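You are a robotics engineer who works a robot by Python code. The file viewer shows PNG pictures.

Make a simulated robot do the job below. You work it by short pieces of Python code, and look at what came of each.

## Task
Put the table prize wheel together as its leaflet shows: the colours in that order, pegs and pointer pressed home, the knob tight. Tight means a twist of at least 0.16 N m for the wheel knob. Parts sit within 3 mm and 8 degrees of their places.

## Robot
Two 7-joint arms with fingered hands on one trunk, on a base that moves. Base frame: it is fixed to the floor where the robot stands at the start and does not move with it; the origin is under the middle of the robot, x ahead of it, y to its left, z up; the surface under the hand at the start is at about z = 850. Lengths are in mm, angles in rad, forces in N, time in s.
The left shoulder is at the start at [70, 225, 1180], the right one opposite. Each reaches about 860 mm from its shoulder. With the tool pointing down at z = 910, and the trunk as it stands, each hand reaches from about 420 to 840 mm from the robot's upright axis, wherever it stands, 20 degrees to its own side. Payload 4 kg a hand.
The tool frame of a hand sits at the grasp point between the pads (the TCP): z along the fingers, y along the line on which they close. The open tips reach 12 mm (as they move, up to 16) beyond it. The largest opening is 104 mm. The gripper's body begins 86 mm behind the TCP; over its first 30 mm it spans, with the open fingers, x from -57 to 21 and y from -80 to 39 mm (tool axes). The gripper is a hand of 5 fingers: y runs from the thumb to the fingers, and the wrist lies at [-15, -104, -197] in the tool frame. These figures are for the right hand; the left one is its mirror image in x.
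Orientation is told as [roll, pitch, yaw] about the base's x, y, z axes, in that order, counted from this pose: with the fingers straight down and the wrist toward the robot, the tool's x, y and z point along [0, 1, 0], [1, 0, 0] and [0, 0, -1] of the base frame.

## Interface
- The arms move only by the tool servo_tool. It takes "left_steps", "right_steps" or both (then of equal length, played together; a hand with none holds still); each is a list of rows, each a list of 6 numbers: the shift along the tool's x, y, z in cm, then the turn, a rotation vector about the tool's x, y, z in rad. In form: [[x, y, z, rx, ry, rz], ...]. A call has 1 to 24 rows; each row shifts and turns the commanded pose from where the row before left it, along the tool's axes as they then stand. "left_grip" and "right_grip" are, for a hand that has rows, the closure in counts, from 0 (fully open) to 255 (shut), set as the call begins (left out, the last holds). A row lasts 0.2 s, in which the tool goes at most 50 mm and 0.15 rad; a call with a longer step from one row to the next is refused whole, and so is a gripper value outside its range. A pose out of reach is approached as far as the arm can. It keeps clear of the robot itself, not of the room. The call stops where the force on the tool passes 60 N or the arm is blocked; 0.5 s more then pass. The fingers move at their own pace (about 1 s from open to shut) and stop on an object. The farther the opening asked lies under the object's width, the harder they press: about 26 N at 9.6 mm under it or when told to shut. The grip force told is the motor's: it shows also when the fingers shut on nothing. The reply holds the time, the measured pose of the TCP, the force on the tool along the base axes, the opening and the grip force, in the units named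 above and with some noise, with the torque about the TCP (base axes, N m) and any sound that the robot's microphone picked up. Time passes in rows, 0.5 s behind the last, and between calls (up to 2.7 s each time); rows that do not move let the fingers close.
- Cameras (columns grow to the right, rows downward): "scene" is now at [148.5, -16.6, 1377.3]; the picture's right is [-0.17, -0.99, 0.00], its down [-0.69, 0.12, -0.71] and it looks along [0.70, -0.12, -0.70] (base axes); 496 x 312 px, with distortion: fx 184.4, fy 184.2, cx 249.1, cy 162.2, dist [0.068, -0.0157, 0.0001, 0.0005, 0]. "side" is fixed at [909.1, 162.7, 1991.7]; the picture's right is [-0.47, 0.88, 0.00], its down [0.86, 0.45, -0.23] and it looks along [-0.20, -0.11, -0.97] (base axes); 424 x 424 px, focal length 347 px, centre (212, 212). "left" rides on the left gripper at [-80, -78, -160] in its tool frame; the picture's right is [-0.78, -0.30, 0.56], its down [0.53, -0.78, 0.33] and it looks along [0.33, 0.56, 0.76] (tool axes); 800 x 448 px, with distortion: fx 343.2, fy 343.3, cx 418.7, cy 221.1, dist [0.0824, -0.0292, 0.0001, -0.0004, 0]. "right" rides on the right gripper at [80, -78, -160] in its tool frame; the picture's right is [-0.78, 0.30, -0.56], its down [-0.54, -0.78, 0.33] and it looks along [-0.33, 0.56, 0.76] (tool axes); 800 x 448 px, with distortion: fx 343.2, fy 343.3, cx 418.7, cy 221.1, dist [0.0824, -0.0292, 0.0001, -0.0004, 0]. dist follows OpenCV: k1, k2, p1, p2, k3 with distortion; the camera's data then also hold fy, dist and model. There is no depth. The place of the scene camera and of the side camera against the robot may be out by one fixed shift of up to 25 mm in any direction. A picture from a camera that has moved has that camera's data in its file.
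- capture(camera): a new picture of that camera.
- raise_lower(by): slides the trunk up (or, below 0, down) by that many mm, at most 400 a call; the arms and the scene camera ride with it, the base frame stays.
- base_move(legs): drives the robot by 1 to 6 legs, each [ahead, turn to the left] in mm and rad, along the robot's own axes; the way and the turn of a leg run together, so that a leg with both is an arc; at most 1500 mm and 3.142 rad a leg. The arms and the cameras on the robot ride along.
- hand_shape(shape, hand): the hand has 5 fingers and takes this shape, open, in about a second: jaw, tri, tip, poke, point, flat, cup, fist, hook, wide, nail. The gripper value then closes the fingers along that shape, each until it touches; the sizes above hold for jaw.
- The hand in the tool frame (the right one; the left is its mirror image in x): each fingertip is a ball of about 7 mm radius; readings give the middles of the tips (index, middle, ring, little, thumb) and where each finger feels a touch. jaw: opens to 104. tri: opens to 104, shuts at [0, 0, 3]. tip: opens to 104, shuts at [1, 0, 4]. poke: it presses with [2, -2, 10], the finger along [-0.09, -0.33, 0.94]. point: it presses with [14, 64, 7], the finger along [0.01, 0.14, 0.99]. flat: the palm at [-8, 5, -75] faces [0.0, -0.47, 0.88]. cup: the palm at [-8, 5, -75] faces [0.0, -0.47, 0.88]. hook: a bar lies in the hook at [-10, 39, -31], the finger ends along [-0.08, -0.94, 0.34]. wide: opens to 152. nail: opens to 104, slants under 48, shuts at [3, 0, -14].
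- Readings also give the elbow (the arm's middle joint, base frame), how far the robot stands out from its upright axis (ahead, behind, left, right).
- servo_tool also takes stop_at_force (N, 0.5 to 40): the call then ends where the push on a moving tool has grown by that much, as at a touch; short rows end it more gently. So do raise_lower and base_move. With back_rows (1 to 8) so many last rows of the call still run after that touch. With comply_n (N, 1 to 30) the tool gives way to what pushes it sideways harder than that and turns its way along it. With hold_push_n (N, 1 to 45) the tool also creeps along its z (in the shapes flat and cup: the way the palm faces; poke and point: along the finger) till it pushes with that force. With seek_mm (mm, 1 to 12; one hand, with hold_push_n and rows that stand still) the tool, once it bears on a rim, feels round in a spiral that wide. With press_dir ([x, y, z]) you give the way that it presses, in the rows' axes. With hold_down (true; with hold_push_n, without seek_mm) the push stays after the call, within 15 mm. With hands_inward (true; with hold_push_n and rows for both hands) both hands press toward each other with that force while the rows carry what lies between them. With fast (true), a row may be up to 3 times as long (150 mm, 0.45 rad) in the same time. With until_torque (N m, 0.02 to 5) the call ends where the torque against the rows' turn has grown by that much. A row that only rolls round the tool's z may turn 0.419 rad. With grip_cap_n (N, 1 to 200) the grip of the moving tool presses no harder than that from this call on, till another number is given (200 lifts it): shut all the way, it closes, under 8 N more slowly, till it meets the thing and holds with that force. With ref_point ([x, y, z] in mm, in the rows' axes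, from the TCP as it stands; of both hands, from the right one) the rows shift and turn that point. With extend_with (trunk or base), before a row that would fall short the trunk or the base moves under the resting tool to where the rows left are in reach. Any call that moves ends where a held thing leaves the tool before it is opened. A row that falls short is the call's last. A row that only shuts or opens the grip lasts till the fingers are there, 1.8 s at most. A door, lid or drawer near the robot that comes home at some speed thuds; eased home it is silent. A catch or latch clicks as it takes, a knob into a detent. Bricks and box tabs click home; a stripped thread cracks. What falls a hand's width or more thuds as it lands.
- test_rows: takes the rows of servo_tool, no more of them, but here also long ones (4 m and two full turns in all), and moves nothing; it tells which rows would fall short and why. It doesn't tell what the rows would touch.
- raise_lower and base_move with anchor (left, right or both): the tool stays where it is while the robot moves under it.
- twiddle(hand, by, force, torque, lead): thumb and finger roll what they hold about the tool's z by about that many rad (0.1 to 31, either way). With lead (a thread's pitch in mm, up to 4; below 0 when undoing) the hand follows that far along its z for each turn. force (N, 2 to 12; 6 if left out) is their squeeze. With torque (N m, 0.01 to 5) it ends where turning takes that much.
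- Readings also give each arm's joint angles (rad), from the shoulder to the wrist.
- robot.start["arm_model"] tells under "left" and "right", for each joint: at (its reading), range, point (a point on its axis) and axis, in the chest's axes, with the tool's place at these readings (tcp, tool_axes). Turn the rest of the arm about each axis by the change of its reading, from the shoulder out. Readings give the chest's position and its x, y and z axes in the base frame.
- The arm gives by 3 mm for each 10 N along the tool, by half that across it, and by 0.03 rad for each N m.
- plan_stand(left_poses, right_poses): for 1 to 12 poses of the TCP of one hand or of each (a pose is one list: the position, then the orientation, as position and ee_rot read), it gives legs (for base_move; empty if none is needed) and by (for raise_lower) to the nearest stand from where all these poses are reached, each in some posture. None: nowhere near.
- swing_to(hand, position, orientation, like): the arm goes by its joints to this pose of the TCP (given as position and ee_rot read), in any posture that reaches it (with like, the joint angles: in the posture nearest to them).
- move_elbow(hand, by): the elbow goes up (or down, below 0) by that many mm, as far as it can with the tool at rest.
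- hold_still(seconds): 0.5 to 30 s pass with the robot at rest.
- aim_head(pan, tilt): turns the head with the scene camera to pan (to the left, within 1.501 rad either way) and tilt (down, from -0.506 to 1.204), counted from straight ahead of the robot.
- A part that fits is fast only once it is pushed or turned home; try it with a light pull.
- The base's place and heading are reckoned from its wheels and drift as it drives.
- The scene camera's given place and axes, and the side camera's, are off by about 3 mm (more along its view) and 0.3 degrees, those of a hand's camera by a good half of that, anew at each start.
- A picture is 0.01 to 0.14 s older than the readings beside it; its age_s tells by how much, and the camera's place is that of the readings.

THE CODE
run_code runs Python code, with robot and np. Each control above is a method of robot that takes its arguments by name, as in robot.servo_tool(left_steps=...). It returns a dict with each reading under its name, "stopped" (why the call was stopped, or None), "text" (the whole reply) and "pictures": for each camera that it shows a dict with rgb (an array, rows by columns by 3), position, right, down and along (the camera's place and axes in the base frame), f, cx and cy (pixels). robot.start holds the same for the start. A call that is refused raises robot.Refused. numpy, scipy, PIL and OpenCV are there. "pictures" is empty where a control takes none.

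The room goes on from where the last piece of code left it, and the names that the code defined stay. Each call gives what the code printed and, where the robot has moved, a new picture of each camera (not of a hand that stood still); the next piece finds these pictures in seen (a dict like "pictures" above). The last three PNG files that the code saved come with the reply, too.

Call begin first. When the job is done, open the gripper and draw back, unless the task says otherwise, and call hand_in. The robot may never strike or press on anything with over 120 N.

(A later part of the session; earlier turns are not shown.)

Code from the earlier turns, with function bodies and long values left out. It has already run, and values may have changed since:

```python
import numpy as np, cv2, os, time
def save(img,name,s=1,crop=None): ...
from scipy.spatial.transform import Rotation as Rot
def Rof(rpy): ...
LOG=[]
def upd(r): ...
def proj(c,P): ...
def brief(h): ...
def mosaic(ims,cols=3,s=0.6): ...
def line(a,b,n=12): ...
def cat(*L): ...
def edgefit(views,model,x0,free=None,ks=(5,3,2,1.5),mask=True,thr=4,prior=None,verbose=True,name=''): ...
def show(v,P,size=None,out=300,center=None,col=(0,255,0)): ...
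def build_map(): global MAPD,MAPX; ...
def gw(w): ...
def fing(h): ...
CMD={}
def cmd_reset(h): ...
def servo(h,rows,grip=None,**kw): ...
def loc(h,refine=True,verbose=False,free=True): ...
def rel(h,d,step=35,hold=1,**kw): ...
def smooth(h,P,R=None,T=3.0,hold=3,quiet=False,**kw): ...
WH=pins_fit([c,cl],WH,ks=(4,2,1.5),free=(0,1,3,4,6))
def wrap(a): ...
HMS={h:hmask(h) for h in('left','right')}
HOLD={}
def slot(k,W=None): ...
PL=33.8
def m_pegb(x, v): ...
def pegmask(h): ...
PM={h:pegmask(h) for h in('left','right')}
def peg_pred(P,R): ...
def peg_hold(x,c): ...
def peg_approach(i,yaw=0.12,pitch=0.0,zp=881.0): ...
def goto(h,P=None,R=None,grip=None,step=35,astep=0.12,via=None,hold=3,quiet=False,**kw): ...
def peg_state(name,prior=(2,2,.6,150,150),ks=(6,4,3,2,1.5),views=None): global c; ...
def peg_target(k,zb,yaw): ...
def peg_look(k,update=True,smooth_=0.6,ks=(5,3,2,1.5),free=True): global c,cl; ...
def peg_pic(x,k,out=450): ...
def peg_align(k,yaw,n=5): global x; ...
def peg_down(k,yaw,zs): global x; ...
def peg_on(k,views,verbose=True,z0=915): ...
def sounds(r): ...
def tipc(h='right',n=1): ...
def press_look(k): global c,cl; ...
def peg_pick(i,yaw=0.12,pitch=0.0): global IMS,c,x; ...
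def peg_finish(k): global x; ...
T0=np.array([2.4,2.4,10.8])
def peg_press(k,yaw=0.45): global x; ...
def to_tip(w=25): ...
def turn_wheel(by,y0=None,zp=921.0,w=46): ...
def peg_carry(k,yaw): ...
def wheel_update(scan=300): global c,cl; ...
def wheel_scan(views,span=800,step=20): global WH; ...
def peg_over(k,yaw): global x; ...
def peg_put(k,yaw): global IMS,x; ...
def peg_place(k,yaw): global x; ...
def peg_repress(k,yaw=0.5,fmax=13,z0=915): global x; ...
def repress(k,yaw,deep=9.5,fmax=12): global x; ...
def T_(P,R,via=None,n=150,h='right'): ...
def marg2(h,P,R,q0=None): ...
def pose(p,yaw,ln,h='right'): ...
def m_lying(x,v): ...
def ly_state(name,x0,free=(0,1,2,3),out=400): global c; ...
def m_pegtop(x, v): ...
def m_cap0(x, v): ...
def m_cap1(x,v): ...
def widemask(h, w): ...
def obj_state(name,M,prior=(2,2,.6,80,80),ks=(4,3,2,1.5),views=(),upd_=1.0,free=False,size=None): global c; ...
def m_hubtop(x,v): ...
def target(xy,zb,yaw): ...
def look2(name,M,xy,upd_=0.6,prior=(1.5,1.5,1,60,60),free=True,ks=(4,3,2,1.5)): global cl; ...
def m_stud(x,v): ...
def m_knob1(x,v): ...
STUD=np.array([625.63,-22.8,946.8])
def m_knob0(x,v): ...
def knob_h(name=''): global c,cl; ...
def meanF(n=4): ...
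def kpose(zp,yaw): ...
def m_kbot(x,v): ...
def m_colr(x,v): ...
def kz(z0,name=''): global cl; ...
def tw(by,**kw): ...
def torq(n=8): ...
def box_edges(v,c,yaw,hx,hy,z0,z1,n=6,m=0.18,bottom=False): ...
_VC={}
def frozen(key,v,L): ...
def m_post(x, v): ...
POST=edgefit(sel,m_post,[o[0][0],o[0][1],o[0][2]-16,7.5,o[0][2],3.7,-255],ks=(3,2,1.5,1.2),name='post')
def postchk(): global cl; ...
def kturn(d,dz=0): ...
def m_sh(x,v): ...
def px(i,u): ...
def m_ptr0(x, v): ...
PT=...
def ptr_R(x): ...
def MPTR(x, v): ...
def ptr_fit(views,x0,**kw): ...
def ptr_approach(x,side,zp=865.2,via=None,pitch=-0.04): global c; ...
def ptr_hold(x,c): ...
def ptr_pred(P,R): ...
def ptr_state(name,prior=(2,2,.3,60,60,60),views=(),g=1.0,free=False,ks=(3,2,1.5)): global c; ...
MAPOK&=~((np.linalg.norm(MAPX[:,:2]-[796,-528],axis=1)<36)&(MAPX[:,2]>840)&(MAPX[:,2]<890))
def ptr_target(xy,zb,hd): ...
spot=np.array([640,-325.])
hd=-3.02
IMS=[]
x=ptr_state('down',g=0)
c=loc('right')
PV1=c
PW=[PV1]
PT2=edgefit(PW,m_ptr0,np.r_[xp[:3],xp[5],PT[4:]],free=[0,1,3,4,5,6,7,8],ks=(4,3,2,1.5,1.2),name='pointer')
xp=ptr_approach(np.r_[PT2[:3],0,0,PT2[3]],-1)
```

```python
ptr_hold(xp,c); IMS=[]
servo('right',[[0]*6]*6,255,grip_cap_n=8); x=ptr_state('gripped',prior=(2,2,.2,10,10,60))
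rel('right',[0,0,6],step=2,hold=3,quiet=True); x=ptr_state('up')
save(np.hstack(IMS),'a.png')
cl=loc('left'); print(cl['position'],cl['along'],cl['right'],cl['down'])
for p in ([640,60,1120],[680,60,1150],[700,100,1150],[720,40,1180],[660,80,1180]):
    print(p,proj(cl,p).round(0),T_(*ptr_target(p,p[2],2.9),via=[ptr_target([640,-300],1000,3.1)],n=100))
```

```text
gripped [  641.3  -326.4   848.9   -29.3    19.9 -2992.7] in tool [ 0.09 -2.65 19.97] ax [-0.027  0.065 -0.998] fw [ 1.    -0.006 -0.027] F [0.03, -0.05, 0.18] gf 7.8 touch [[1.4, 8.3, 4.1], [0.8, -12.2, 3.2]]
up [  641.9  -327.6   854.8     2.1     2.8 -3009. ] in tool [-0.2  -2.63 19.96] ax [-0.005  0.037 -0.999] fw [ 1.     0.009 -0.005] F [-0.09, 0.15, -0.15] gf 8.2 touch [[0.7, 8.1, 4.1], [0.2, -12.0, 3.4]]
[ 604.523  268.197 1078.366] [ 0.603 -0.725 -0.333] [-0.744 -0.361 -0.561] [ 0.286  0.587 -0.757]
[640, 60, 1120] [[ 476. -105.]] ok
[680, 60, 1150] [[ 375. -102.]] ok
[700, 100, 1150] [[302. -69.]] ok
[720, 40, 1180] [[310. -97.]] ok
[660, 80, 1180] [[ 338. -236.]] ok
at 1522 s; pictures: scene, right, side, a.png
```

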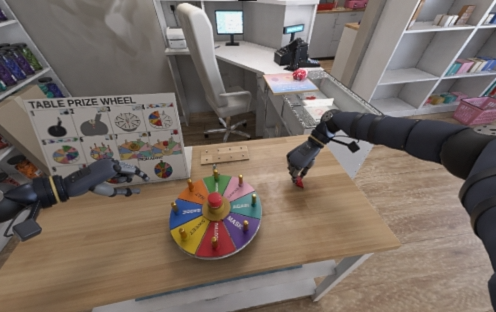

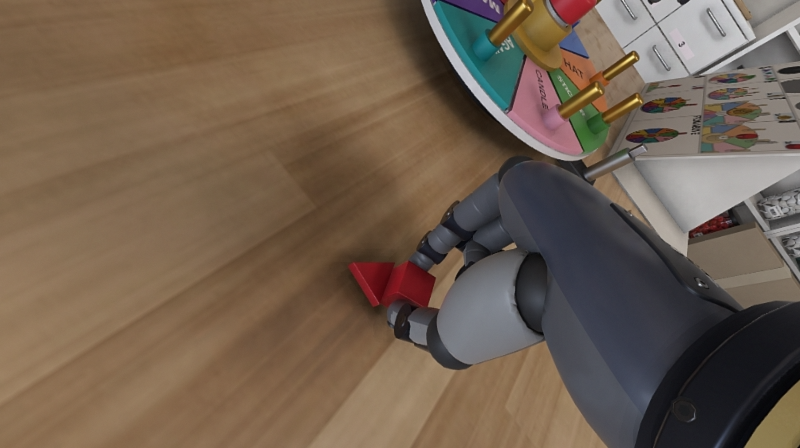

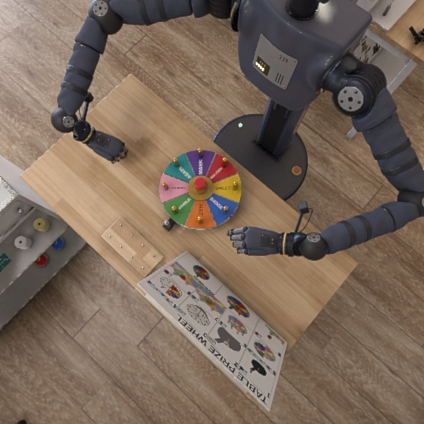

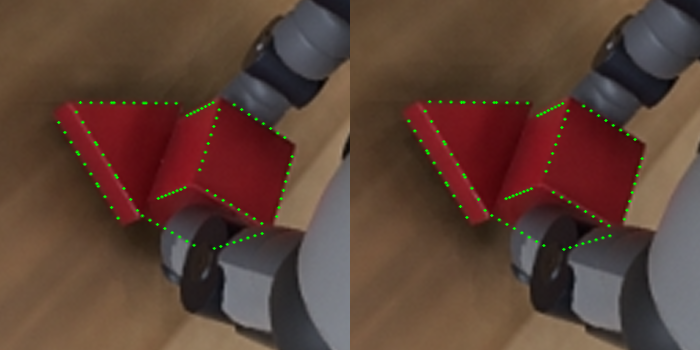

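```python
HOLD['p']=np.array([0.6,-1.9,18.2])
R=Rof([0,-0.95,1.45]); Pp=np.array([660,30,1035.]); P=Pp-R@HOLD['p']; print(proj(cl,Pp))
w1=ptr_target([640,-300],1010,3.1); w2=(np.array([650,-150,1050.]),Rof([0,-0.5,1.5]))
t=T_(P,R,via=[w1,w2],n=300); print(t)
if t=='ok':
    smooth('right',*w1,T=1.8,hold=0,quiet=True); smooth('right',*w2,T=1.8,hold=0,quiet=True); smooth('right',P,R,T=2.2)
    c=loc('right',verbose=True); cl=loc('left',verbose=True); cl['mask']=HMS['left']; c['mask']=widemask('right',0)
    M=c['R']@HOLD['R']; B=c['P']+c['R']@HOLD['p']
    sq=lambda hs,z=0:np.vstack([line(B+M@[*a,z],B+M@[*b,z],8)[0] for a,b in(((hs,hs),(-hs,hs)),((-hs,hs),(-hs,-hs)),((-hs,-hs),(hs,-hs)),((hs,-hs),(hs,hs)))])
    save(np.hstack([show(cl,np.vstack([sq(9.85),sq(3.85)]),size=100,out=600),show(cl,sq(9.85),size=100,out=600,col=None)]),'a.png'); UV=(c,cl)
```

```text
[[528.422  76.576]]
ok
r p=[ 659.    18.1 1047.8] rpy=[0.003, -0.953, 1.448] F=[-0.2 -0.7  0.2] T=[-0.03 -0.01 -0.02] w=14.3 gf=8.2 stop=None
r loc [ 658.13   18.07 1047.87] [0.0011, -0.9534, 1.4497] d [-0.17  0.3   0.3 ] n 51 sd [0.32 0.27 0.22]
l loc [726.98 149.05 984.53] [-0.1003, -0.6015, -1.1522] d [-0.12 -0.69  0.29] n 4 sd [0.38 0.26 0.29]
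at 1530 s; pictures: scene, right, side, a.png
```

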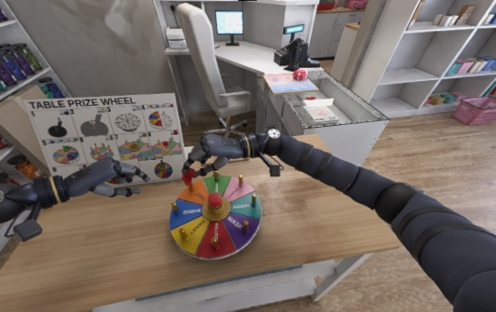

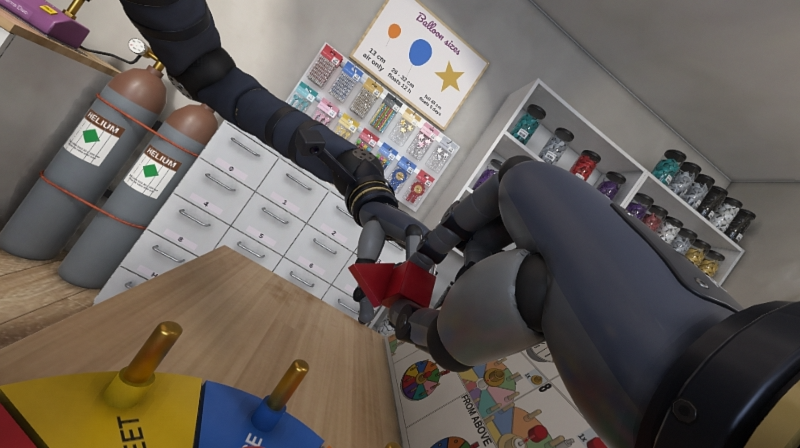

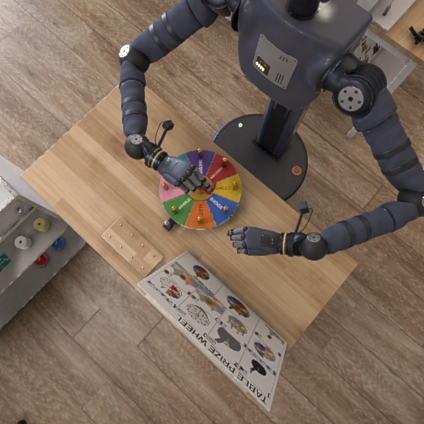

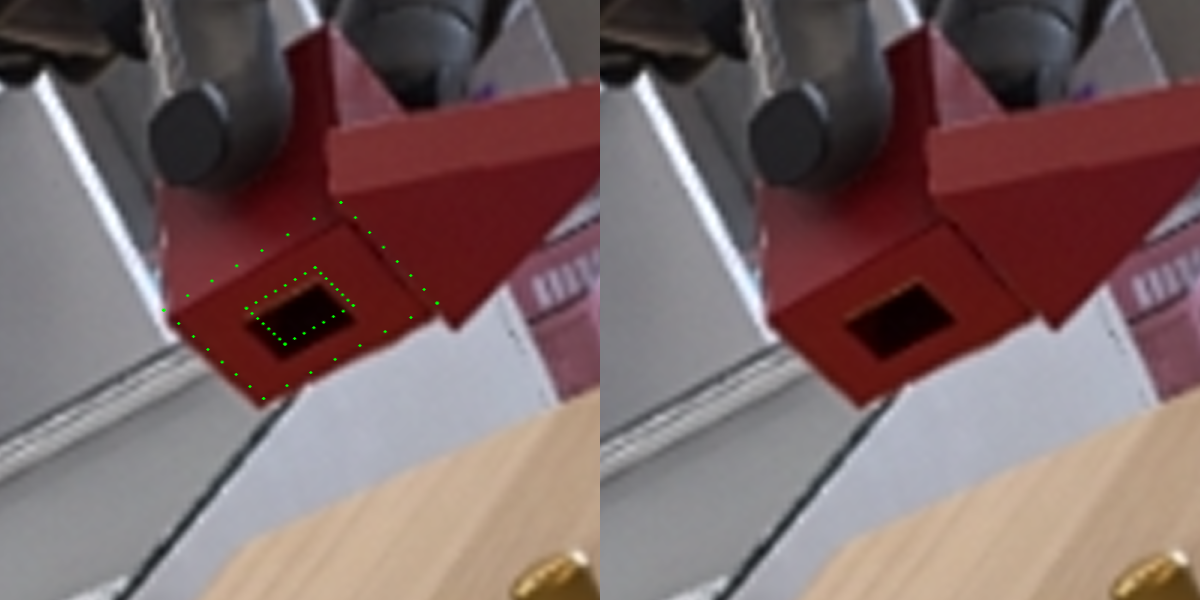

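```python
c,cl=UV
def reframe(v,O,M):
    # express camera v in a frame with origin O and axes M (columns)
    w=dict(v); w['position']=M.T@(v['position']-O)
    for k in('right','down','along'): w[k]=M.T@v[k]
    return w
M=c['R']@HOLD['R']; B=c['P']+c['R']@HOLD['p']; cr_=reframe(c,B,M); cl_=reframe(cl,B,M); cl_['under']=True
def m_under(x,v):
    Rt=ptr_R(x)@Rot.from_rotvec([0,0,x[5]/1000]).as_matrix(); hs,H,Lt,W,t,t0,hh=x[6:13]
    sg=lambda a,b,n=8,m=.15: line(np.array(a)+(np.array(b)-np.array(a))*m,np.array(b)-(np.array(b)-np.array(a))*m,n)
    sqr=lambda s,z,n:[sg([a[0]*s,a[1]*s,z],[b[0]*s,b[1]*s,z],n) for a,b in(((1,1),(-1,1)),((-1,1),(-1,-1)),((-1,-1),(1,-1)),((1,-1),(1,1)))]
    if v.get('under'):
        L=sqr(hs,0,8)+sqr(hh,0,6)+[sg([10,-W,t0],[Lt,0,t0],10),sg([10,W,t0],[Lt,0,t0],10),sg([10,-W,t],[Lt,0,t],10),sg([hs,-hs,12],[hs,-hs,H]),sg([-hs,-hs,0],[-hs,-hs,12])]
    else:
        L=sqr(hs,H,8)+[sg([10,-W,t],[Lt,0,t],10),sg([10,W,t],[Lt,0,t],10),sg([10,W,t0],[Lt,0,t0],10),sg([hs,-hs,10],[hs,-hs,H])]
    P,T=cat(*L); return P@Rt.T+x[:3],T@Rt.T
x0=np.r_[0,0,-1.3,0,0,0,9.85,24,33.5,13.8,7.4,0.8,4.0]
xu=edgefit([cr_,cl_],m_under,x0,prior=(2,2,2,20,20,30,.2,.5,1,.7,.7,.7,.3),ks=(3,2,1.5,1.2),name='under')
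save(np.hstack([show(v,m_under(xu,v)[0],out=600) for v in (cr_,cl_)]),'a.png'); print(HOLD['p']+HOLD['R']@xu[:3])
```

```text
under [-0.47  0.87 -0.91 -7.66  0.99 29.52 10.07 24.   33.58 13.33  7.85 -0.19  4.04] views 2 n 160 med 0.18
[ 0.146 -2.804 19.082]
at 1530 s; pictures: a.png
```

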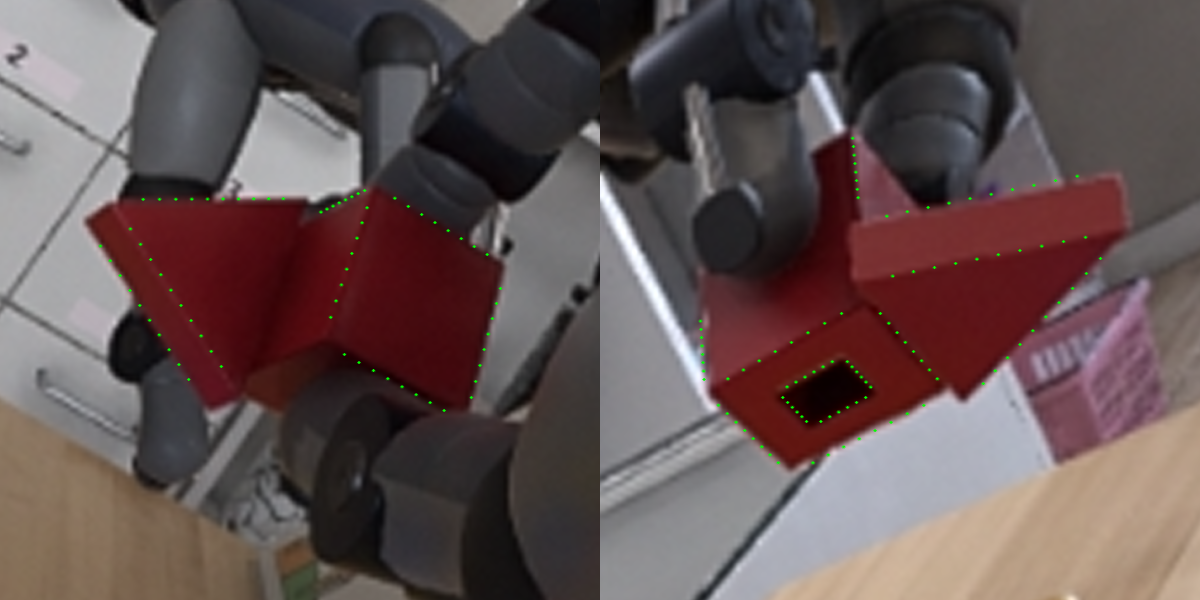

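```python
PT[4:]=[10.0,24.0,33.8,13.2,7.9,10.0]
def m_ptr_sil(x,v):
    # outline edges only, for the right camera looking at the held pointer
    Rt=ptr_R(x)@Rot.from_rotvec([0,0,x[5]/1000]).as_matrix(); hs,H,Lt,W,t=PT[4:9]
    sg=lambda a,b,n=8,m=.15: line(np.array(a)+(np.array(b)-np.array(a))*m,np.array(b)-(np.array(b)-np.array(a))*m,n)
    if v['hand']=='right':
        L=[sg([10,-W,t],[Lt,0,t],12),sg([10,W,0],[Lt,0,0],12),sg([Lt,0,0],[Lt,0,t],4,.25),sg([hs,-hs,11],[hs,-hs,H],6),sg([hs,-hs,H],[-hs,-hs,H],10),sg([-hs,-hs,H],[-hs,hs,H],10),sg([hs,hs,H],[-hs,hs,H],6),sg([hs,hs,H],[hs,-hs,H],6),sg([10,W,0],[10,W,t],3,.25)]
    else:
        L=[sg([10,W,t],[Lt,0,t],8),sg([10,-W,0],[Lt,0,0],10),sg([Lt,0,0],[Lt,0,t],4,.25),sg([hs,hs,11],[hs,hs,H],6),sg([hs,hs,H],[-hs,hs,H],6),sg([hs,-hs,0],[-hs,-hs,0],8),sg([hs,-hs,H],[hs,hs,H],6)]
    P,T=cat(*L); return P@Rt.T+x[:3],T@Rt.T
Rn=HOLD['R']@ptr_R(xu)@Rot.from_rotvec([0,0,xu[5]/2000]).as_matrix(); HOLD['p']=HOLD['p']+HOLD['R']@xu[:3]; HOLD['R']=Rn; HOLD['ax']=Rn[:,2]; print(HOLD['p'],Rn)
HD_=np.arctan2(*(STUD[:2]-POST[:2])[::-1]); print(HD_)
smooth('right',np.array([680,-80,1040.]),Rof([0,-0.3,1.4]),T=2.0,hold=0,quiet=True)
smooth('right',*ptr_target(POST,975,HD_),T=2.0,quiet=True)
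goto('left',[725,115,985],[-0.1,-0.6,-1.1],quiet=True); cl=loc('left',verbose=True); cl['mask']=HMS['left']
PVW=[]
for d in ([0,0,40],[12,14,28],[14,-6,30],[0,22,25]):
    P,R=ptr_target(POST[:2]+d[:2],POST[4]+d[2],HD_); goto('right',P,R,step=10,quiet=True); v=loc('right',verbose=True); v['mask']=widemask('right',0); PVW.append(v)
_VC.clear()
save(mosaic([show(v,np.vstack([m_post(POST,v)[0],m_ptr_sil(ptr_pred(v['P'],v['R']),v)[0]]),out=450,size=130) for v in PVW]+[show(cl,m_post(POST,cl)[0],out=450,size=100)],3,1),'a.png')
```

```text
[ 0.146 -2.804 19.082] [[ 1.    -0.006 -0.004]
 [-0.006 -1.     0.029]
 [-0.004 -0.029 -1.   ]]
2.8895479143162217
l loc [726.39 113.42 983.84] [-0.1019, -0.598, -1.0987] d [-0.17 -0.6  -0.04] n 20 sd [0.33 0.16 0.23]
r loc [779.45 -61.05 983.81] [-0.0077, -0.0313, 1.3154] d [-0.44  0.2   0.71] n 96 sd [0.2  0.15 0.14]
r loc [790.04 -46.43 974.95] [-0.0049, -0.0216, 1.3138] d [-0.2   0.46 -0.03] n 88 sd [0.14 0.12 0.14]
r loc [793.09 -66.82 975.59] [-0.0057, -0.0224, 1.3145] d [-0.96  0.26 -0.38] n 100 sd [0.16 0.15 0.15]
r loc [779.34 -37.16 970.45] [-0.0069, -0.0313, 1.3144] d [-0.18 -0.08  0.02] n 100 sd [0.17 0.13 0.14]
at 1541 s; pictures: scene, right, left, side, a.png
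```

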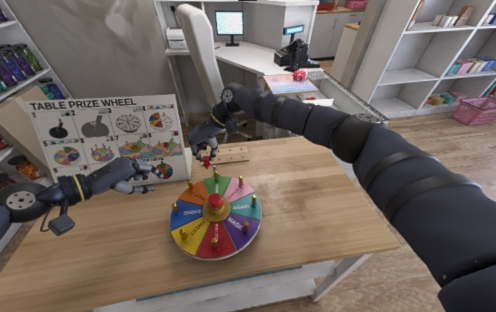

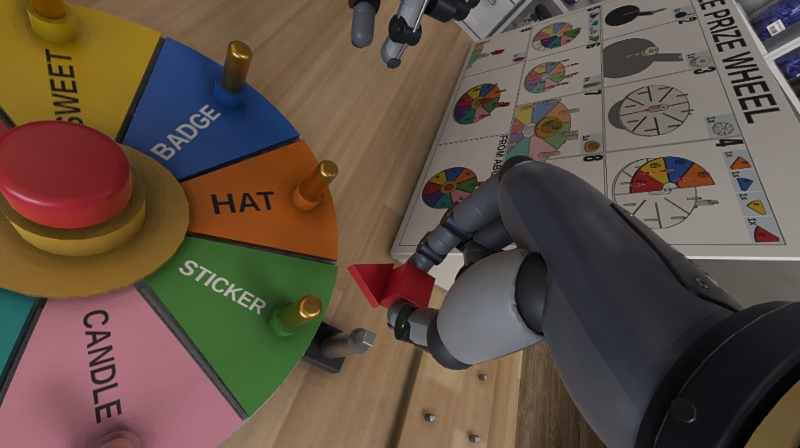

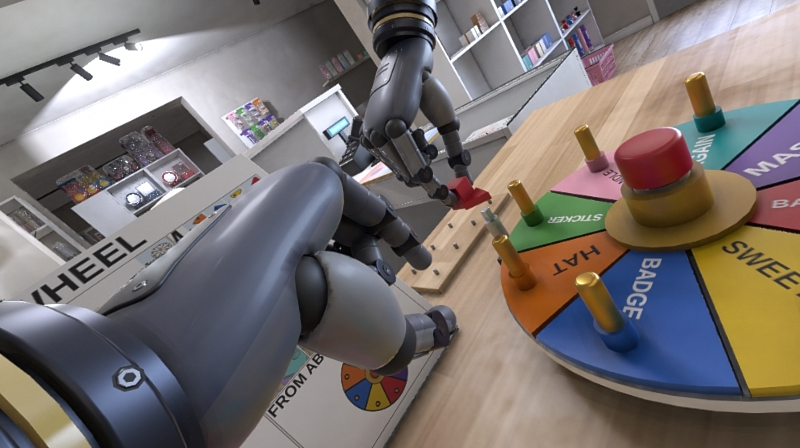

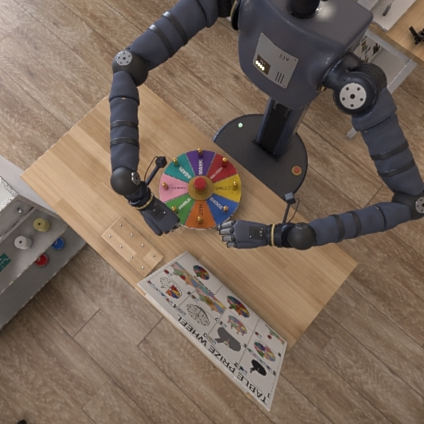

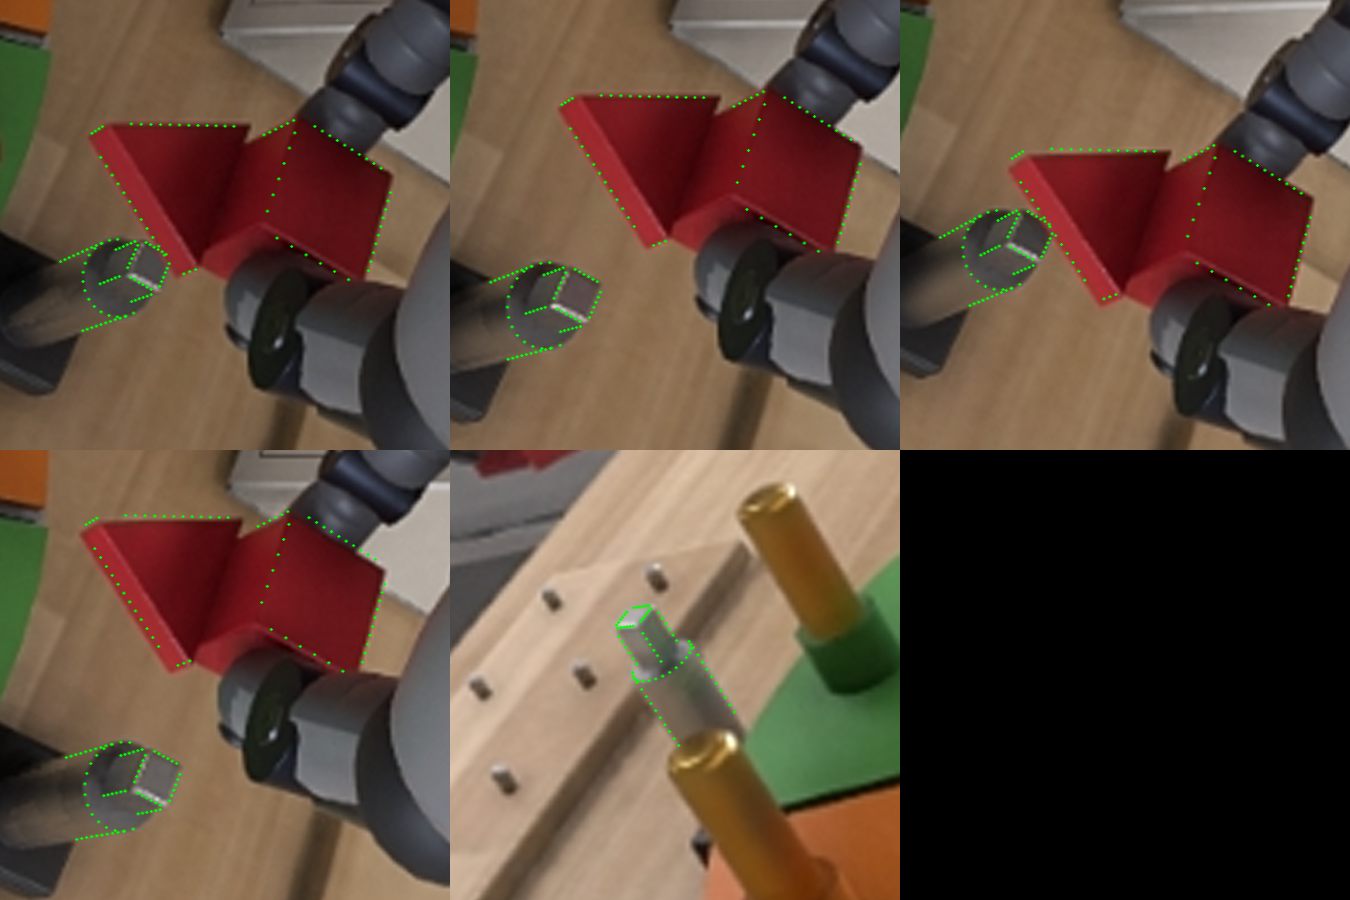

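```python
_VC.clear(); cl=loc('left'); cl['mask']=HMS['left']
P1=edgefit(PVW,m_post,POST,free=[0,1,6],ks=(2,1.5,1.2),name='post r'); P2=edgefit(PVW+[cl],m_post,POST,free=[0,1,2,4,6],ks=(2,1.5,1.2),name='post rl')
def ptr_look(name,g=0.5,free=True,prior=(1,1,1,25,25,40)):
    global c,cl
    c=loc('right',free=free); c['mask']=widemask('right',0); cl=loc('left'); cl['mask']=HMS['left']; x0=ptr_pred(c['P'],c['R'])
    x=edgefit([c,cl],m_ptr_sil,x0,prior=prior,ks=(3,2,1.5,1.2),verbose=False)
    if g: ptr_hold(x0+g*(x-x0),c)
    r=LOG[-1]; print(name,'off',(x[:2]-POST[:2]).round(2),'z',x[2].round(2),'tilt',x[3:5].round(0),'dyaw',round(wrap(x[5]/1000-HD_)*1000),'in tool',(c['R'].T@(x[:3]-c['P'])).round(2),'F',r.get('right_mean force',r['right_wrist_force']),'n',c['nin'],cl['nin'])
    _VC.clear(); IMS.append(np.vstack([show(v,np.vstack([m_ptr_sil(x,v)[0]]),out=350,size=s,center=x[:3]+[-10,3,3]) for v,s in((c,120),(cl,80))])); return x
POST[:2]=(P1[:2]+P2[:2]+POST[:2])/3; print(POST)
IMS=[]; x=ptr_look('side',g=0.7)
goto('right',*ptr_target(POST,950,HD_),step=10,quiet=True); x=ptr_look('950')
goto('right',*ptr_target(POST,936,HD_),step=4,quiet=True,stop_at_force=3); x=ptr_look('936')
goto('right',*ptr_target(POST,929,HD_),step=3,quiet=True,stop_at_force=3); x=ptr_look('929',g=0.35)
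save(np.hstack(IMS[-4:]),'a.png')
```

```text
post r [ 778.55  -62.21  912.44    7.76  925.89    3.82 -265.  ] views 4 n 287 med 0.2
post rl [ 778.72  -62.13  912.09    7.76  925.48    3.82 -268.23] views 5 n 363 med 0.19
[ 778.613  -62.176  912.443    7.755  925.893    3.818 -276.078]
side off [ 0.17 22.44] z 951.2 tilt [  6. -24.] dyaw 9 in tool [ 0.09 -3.38 19.1 ] F [0.06, 0.06, -0.28] n 97 9
950 off [-0.38 -0.72] z 949.6 tilt [ 9. -3.] dyaw -3 in tool [ 0.06 -3.31 19.34] F [-0.24, -0.2, 0.0] n 89 11
936 off [-1.1   0.82] z 936.41 tilt [5. 2.] dyaw -2 in tool [ 0.47 -2.8  18.95] F [-0.25, 0.09, -0.01] n 91 12
929 off [ 0.02 -0.09] z 928.19 tilt [-5.  5.] dyaw -3 in tool [ 0.48 -2.86 18.97] F [0.15, 0.1, 0.18] n 87 11
at 1545 s; pictures: scene, right, side, a.png
```

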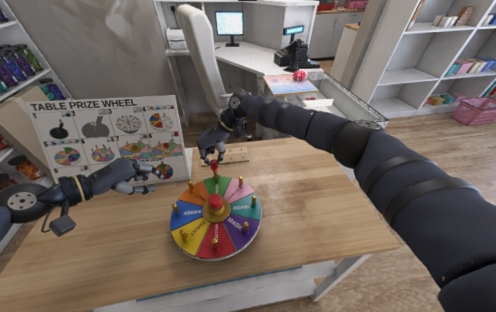

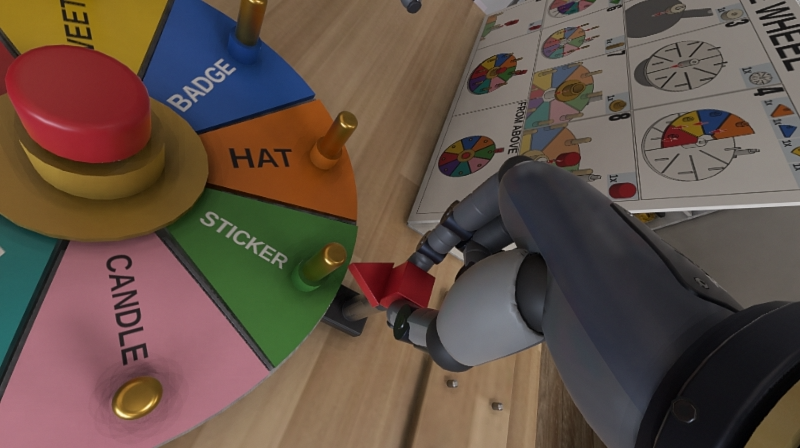

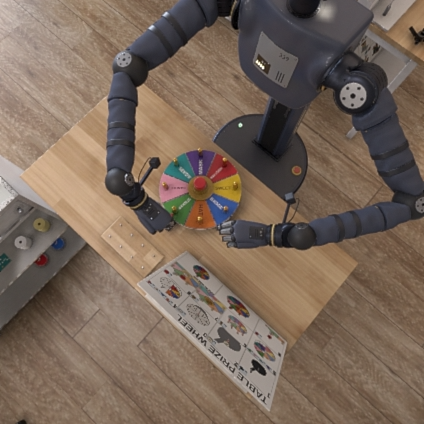

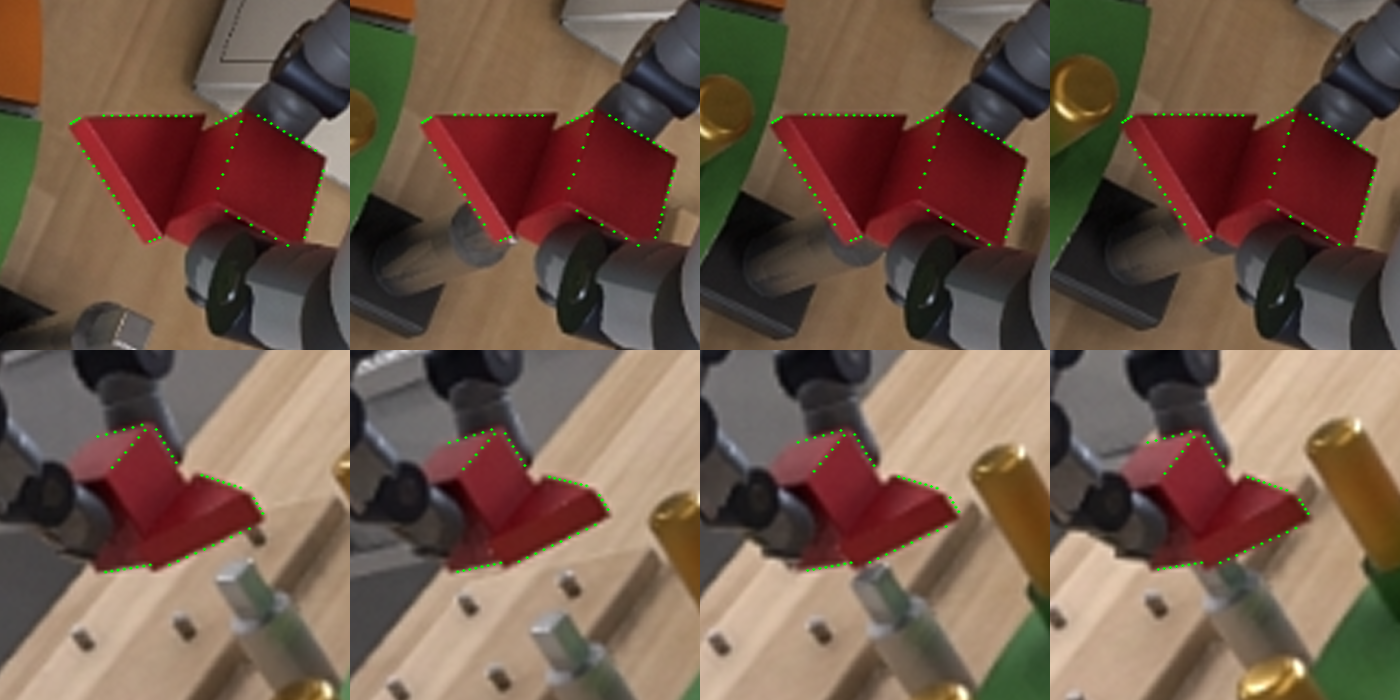

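```python
IMS=[]
for zb in (924.5,921):
    P=np.r_[POST[:2],zb]-CMD['right']['R']@HOLD['p']
    r=goto('right',P,None,step=0.8,hold=2,quiet=True,stop_at_force=2.2); print(sounds(r)); x=ptr_look(str(zb),g=0,free=False)
    if r['stopped'] or x[2]>zb+1.2: break
save(np.hstack(IMS),'a.png')
```

```text
[]
924.5 off [-0.68 -0.21] z 924.47 tilt [-9. -9.] dyaw -4 in tool [ 0.12 -2.75 19.08] F [0.54, 0.27, -0.17] n 77 13
[]
921 off [0.23 0.02] z 921.72 tilt [-1. 18.] dyaw 13 in tool [ 0.48 -2.71 18.82] F [-0.03, 0.91, -0.13] n 73 9
at 1549 s; pictures: scene, right, side, a.png
```

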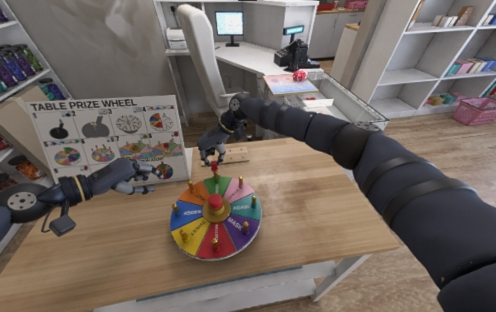

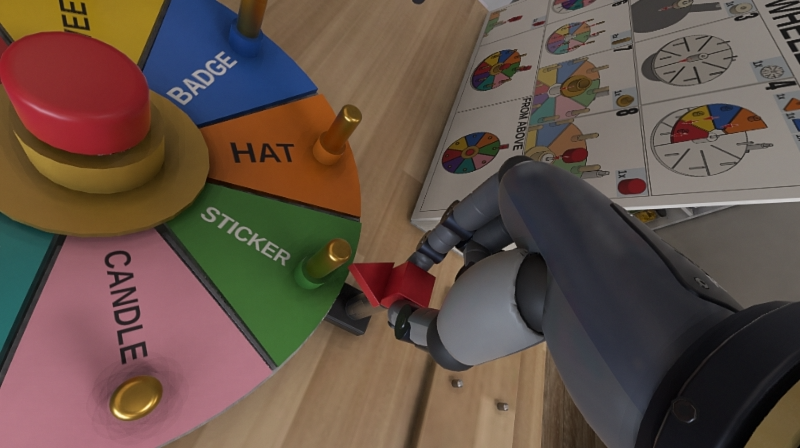

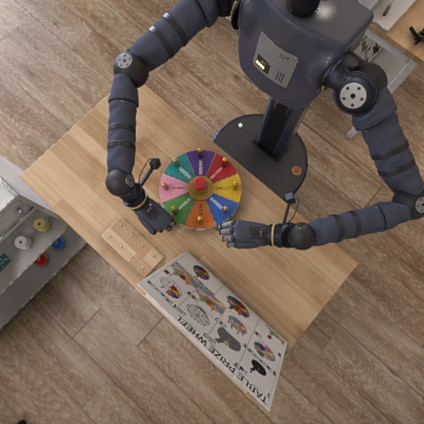

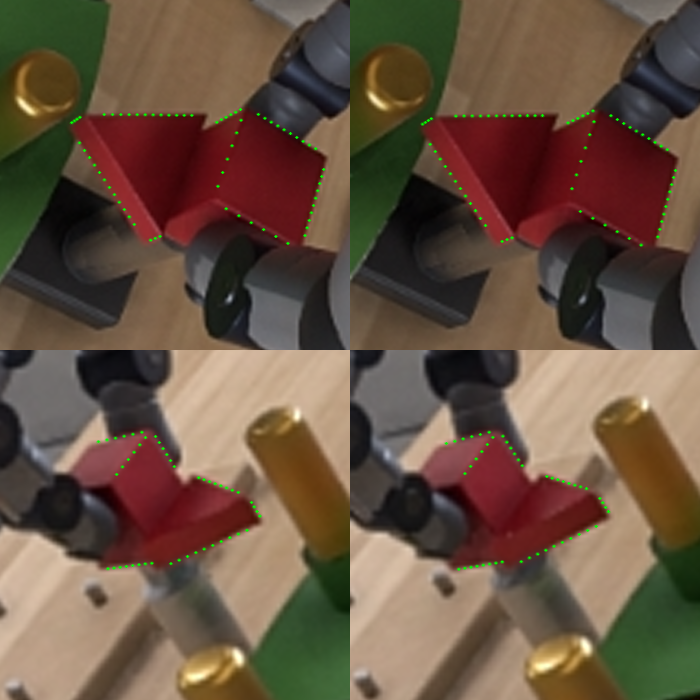

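```python
IMS=[]
for zb in (917,913.5,910.5):
    P=np.r_[POST[:2],zb]-CMD['right']['R']@HOLD['p']
    r=goto('right',P,None,step=0.8,hold=3,quiet=True,stop_at_force=5); print(sounds(r),r['stopped']); x=ptr_look(str(zb),g=0,free=False)
    if r['stopped'] or x[2]>zb+2.5: break
save(np.hstack(IMS),'a.png')
```

```text
[] None
917 off [-0.55  0.7 ] z 917.44 tilt [-7.  4.] dyaw 6 in tool [ 0.35 -2.89 18.76] F [-0.4, -0.31, 0.07] n 78 13
[] None
913.5 off [-0.03  0.17] z 913.24 tilt [-2.  5.] dyaw 10 in tool [ 0.14 -2.48 19.23] F [0.3, 0.31, 0.08] n 83 11
['heard: snap'] None
910.5 off [ 0.15 -0.15] z 912.56 tilt [-2.  3.] dyaw 0 in tool [ 0.42 -3.11 18.53] F [-0.47, -0.39, 3.21] n 78 11
at 1554 s; pictures: scene, right, side, a.png
```

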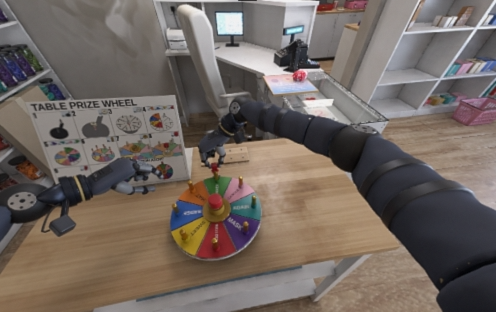

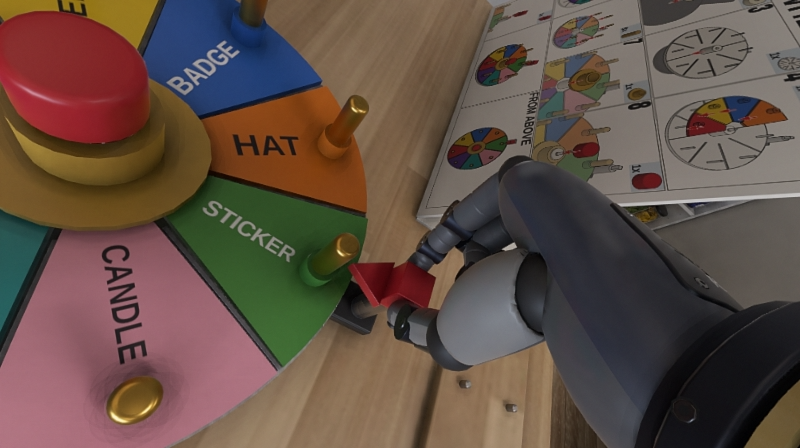

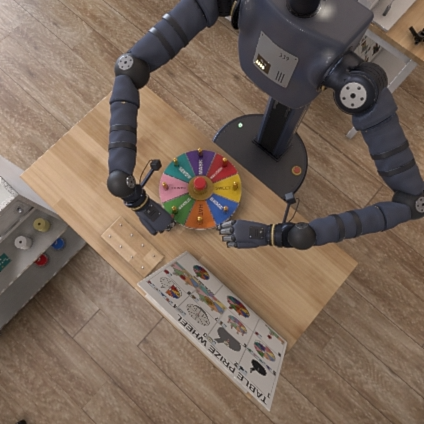

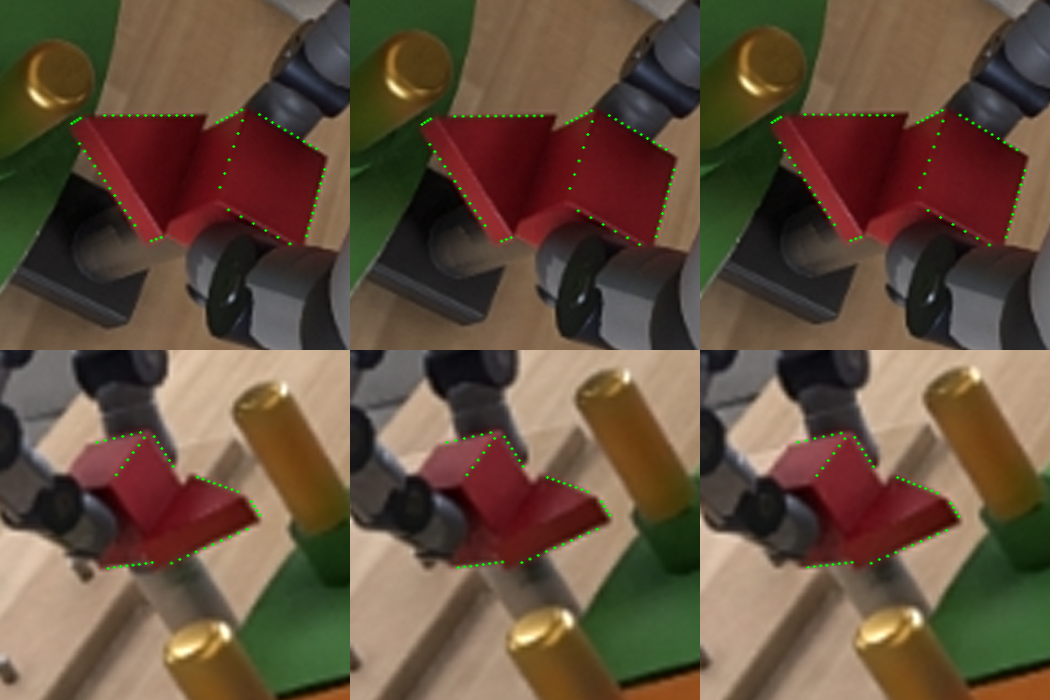

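```python
IMS=[]
r=goto('right',CMD['right']['P']+[0,0,-2],None,step=0.7,hold=3,quiet=True); print(sounds(r)); x=ptr_look('press',g=0,free=False)
for i in range(9):
    r=goto('right',CMD['right']['P']+[0,0,1.0],None,step=1,hold=3,quiet=True); F=r['right_mean force']; print(F,sounds(r))
    if F[2]<-1.8: break
x=ptr_look('pull',g=0,free=False)
save(np.hstack(IMS),'a.png')
```

```text
[]
press off [ 0.08 -0.15] z 912.84 tilt [-3. -0.] dyaw 2 in tool [ 0.35 -3.21 17.77] F [0.41, -0.66, 5.65] n 74 13
[1.59, -1.29, 4.48] []
[0.88, 0.26, 3.66] []
[-0.36, 1.08, 2.72] []
[-0.46, 0.46, 1.19] []
[-1.07, 0.2, 0.56] []
[-0.86, -0.1, -1.25] []
[0.1, -0.08, -2.92] []
pull off [ 0.17 -0.22] z 912.9 tilt [-4. -1.] dyaw -1 in tool [ 0.18 -3.11 19.5 ] F [0.1, -0.08, -2.92] n 77 9
at 1562 s; pictures: scene, side, a.png
```

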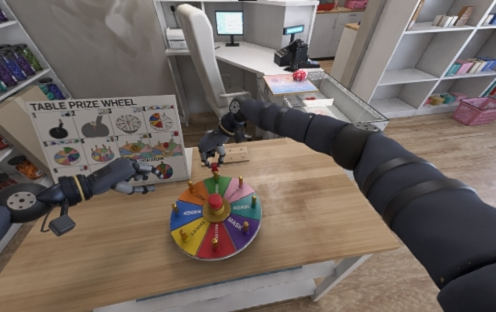

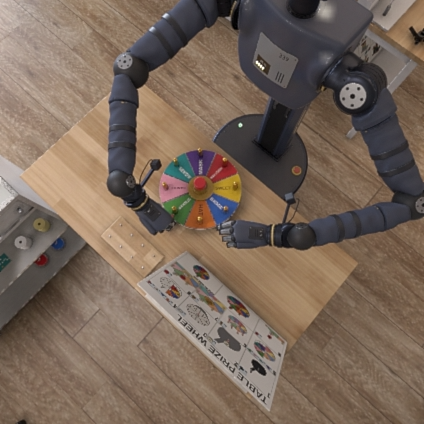

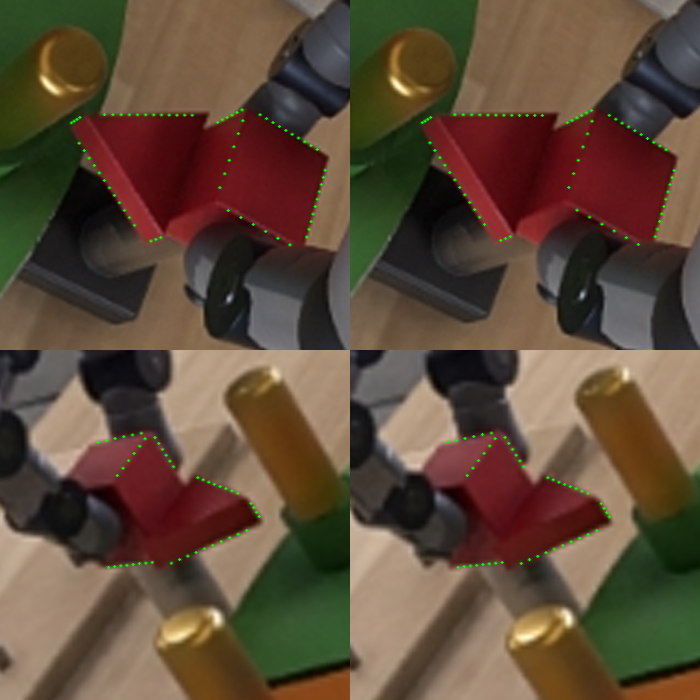

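```python
rel('right',[0,0,-2],step=1,hold=2,quiet=True); servo('right',[[0]*6]*3,gw(36)); rel('right',[0,0,20],step=5,hold=0,quiet=True); rel('right',[0,0,50],step=15,quiet=True); cmd_reset('right')
def ptr_free(name):
    global c,cl
    c=loc('right'); c['mask']=PM['right']; cl=loc('left'); cl['mask']=HMS['left']
    x=edgefit([c,cl],m_ptr_sil,np.r_[POST[:2],912.6,0,0,HD_*1000],prior=(1,1,1,25,25,40),ks=(3,2,1.5,1.2),verbose=False)
    print(name,'off',(x[:2]-POST[:2]).round(2),'z',x[2].round(2),'tilt',x[3:5].round(0),'dyaw',round(wrap(x[5]/1000-HD_)*1000)); return x
x=ptr_free('free'); IMS=[]; kz(933.4,'knob')
upd(robot.hand_shape(shape='poke',hand='right')); R=Rof([0,0,0.9]); top=np.r_[POST[:2],912.6+24]
goto('right',top+[0,0,40]-R@T0,R,step=15,quiet=True); loc('right'); goto('right',top+[0,0,10]-R@T0,R,step=6,hold=1,quiet=True,stop_at_force=3); loc('right')
r=goto('right',top+[0,0,-4]-R@T0,R,step=0.8,hold=4,stop_at_force=9); print(sounds(r),fing('right')); kz(933.4,'knob under press')
rel('right',[0,0,12],step=3,hold=0,quiet=True); rel('right',[0,0,45],step=15,quiet=True); cmd_reset('right')
x=ptr_free('after'); save(np.hstack([show(v,m_ptr_sil(x,v)[0],out=500,size=s) for v,s in((c,130),(cl,80))]),'a.png')
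```

```text
free off [-0.34 -0.52] z 912.58 tilt [-32.  23.] dyaw -15
knob knob bottom 933.45 cap 899.43 rel 933.43
r p=[779.9 -63.7 947.8] rpy=[-0.001, -0.003, 0.896] F=[0.9 0.7 5.6] T=[ 0.07 -0.01  0.01] w=0.0 gf=0.0 stop=None
[] tips=[[2.6, 0.1, 2.7], [-8.8, -3.1, -46.8], [-25.2, -6.9, -55.5], [-36.5, -8.4, -61.6], [5.9, -2.8, -41.4]] touch=[[5.1, 4.9, 11.1], None, None, None, None]
knob under press knob bottom 933.58 cap 899.69 rel 933.28
after off [-0.79 -0.55] z 912.64 tilt [-24.  30.] dyaw -16
at 1579 s; pictures: scene, right, side, a.png
```

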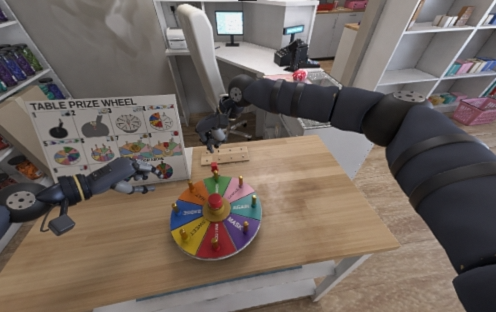

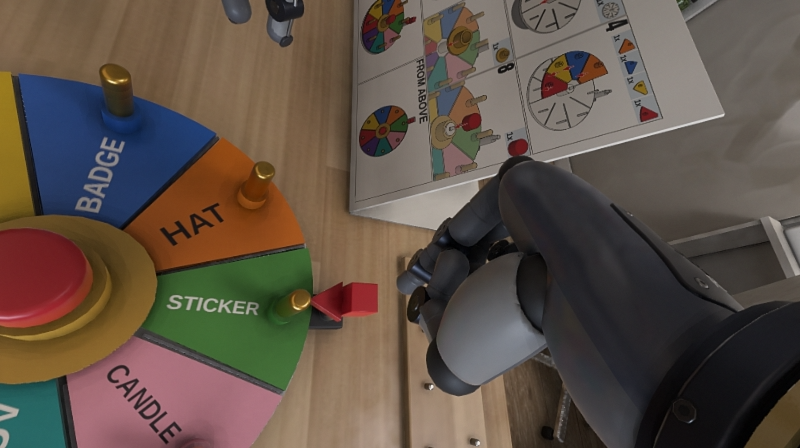

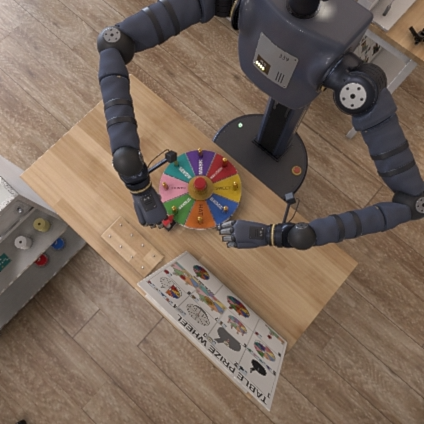

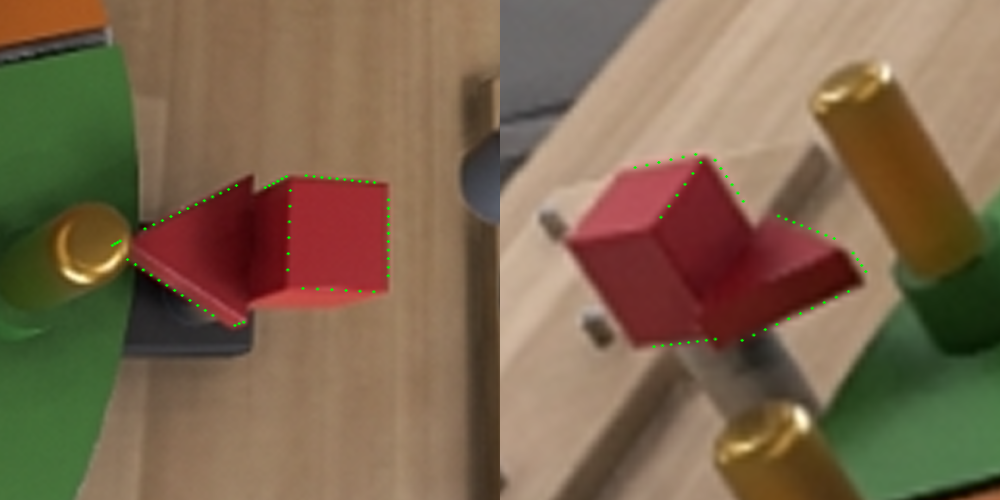

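```python
tgt=np.arctan2(*(POST[:2]-STUD[:2])[::-1])+2*np.pi
R=Rof([0,0,0.5]); k=7
goto('right',np.r_[slot(k)[0][:2],990]-R@T0,R,step=25,quiet=True); wheel_update(); d=tgt-WH[3]/1000; p,a=slot(k); print(d)
top=p+[0,0,18.8+PL]
goto('right',top+[0,0,8]-R@T0,R,step=6,hold=1,quiet=True); loc('right')
r=goto('right',top+[0,0,-3]-R@T0,R,step=0.7,hold=2,stop_at_force=2.0); wheel_update(); 
for j in range(3):
    d=tgt-WH[3]/1000; a=slot(k)[1]; print('to go',round(d,4),brief('right'))
    if abs(d)<0.006 or abs(d)>0.15: break
    rel('right',111.85*d*np.array([-np.sin(a+d/2),np.cos(a+d/2),0]),step=0.5,hold=3,quiet=True); wheel_update()
rel('right',[0,0,6],step=1,hold=0,quiet=True); rel('right',[0,0,40],step=12,quiet=True); cmd_reset('right'); wheel_update(); print(tgt-WH[3]/1000)
```

```text
wheel [ 625.85  -22.48  894.72 5980.48   -2.09   -1.09]
   colour score 0.052 moved -1
0.05078810967611869
r p=[ 678.7 -124.9  956.5] rpy=[0.001, 0.001, 0.5] F=[-0.4 -0.7  0.6] T=[ 0.   -0.02 -0.03] w=0.0 gf=0.0 stop=stopped in row 18 (right hand): the force on the tool changed by as much as was asked; the commanded pose now lies on the row's line, as far along as the tool got
   wheel [ 625.99  -22.68  894.8  5976.81    9.43    4.54]
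   colour score 0.055 moved -4
to go 0.0545 r p=[ 678.7 -124.9  956.5] rpy=[0.001, 0.001, 0.5] F=[-0.4 -0.7  0.6] T=[ 0.   -0.02 -0.03] w=0.0 gf=0.0 stop=stopped in row 18 (right hand): the force on the tool changed by as much as was asked; the commanded pose now lies on the row's line, as far along as the tool got
   wheel [ 625.67  -22.66  894.74 5983.64   -2.29   -1.43]
   colour score 0.056 moved 7
to go 0.0476 r p=[ 682.7 -122.5  957.9] rpy=[0.007, -0.002, 0.498] F=[ 0.4  0.6 -0.3] T=[ 0.02  0.03 -0.01] w=0.0 gf=0.0 stop=None
   wheel [ 625.7   -22.48  894.72 5983.25   -4.17   -1.76]
   colour score 0.055 moved 0
to go 0.048 r p=[ 687.6 -119.5  957.1] rpy=[0.007, -0.002, 0.498] F=[ 0.   0.3 -0.2] T=[-0.01 -0.01  0.01] w=0.0 gf=0.1 stop=None
   wheel [ 625.83  -22.59  894.8  5982.66   -1.82   -0.23]
   colour score 0.056 moved -1
   wheel [ 625.72  -22.35  894.73 5981.74   -2.15   -0.46]
   colour score 0.052 moved -1
0.04953192276569851
at 1598 s; pictures: scene, right, side
```

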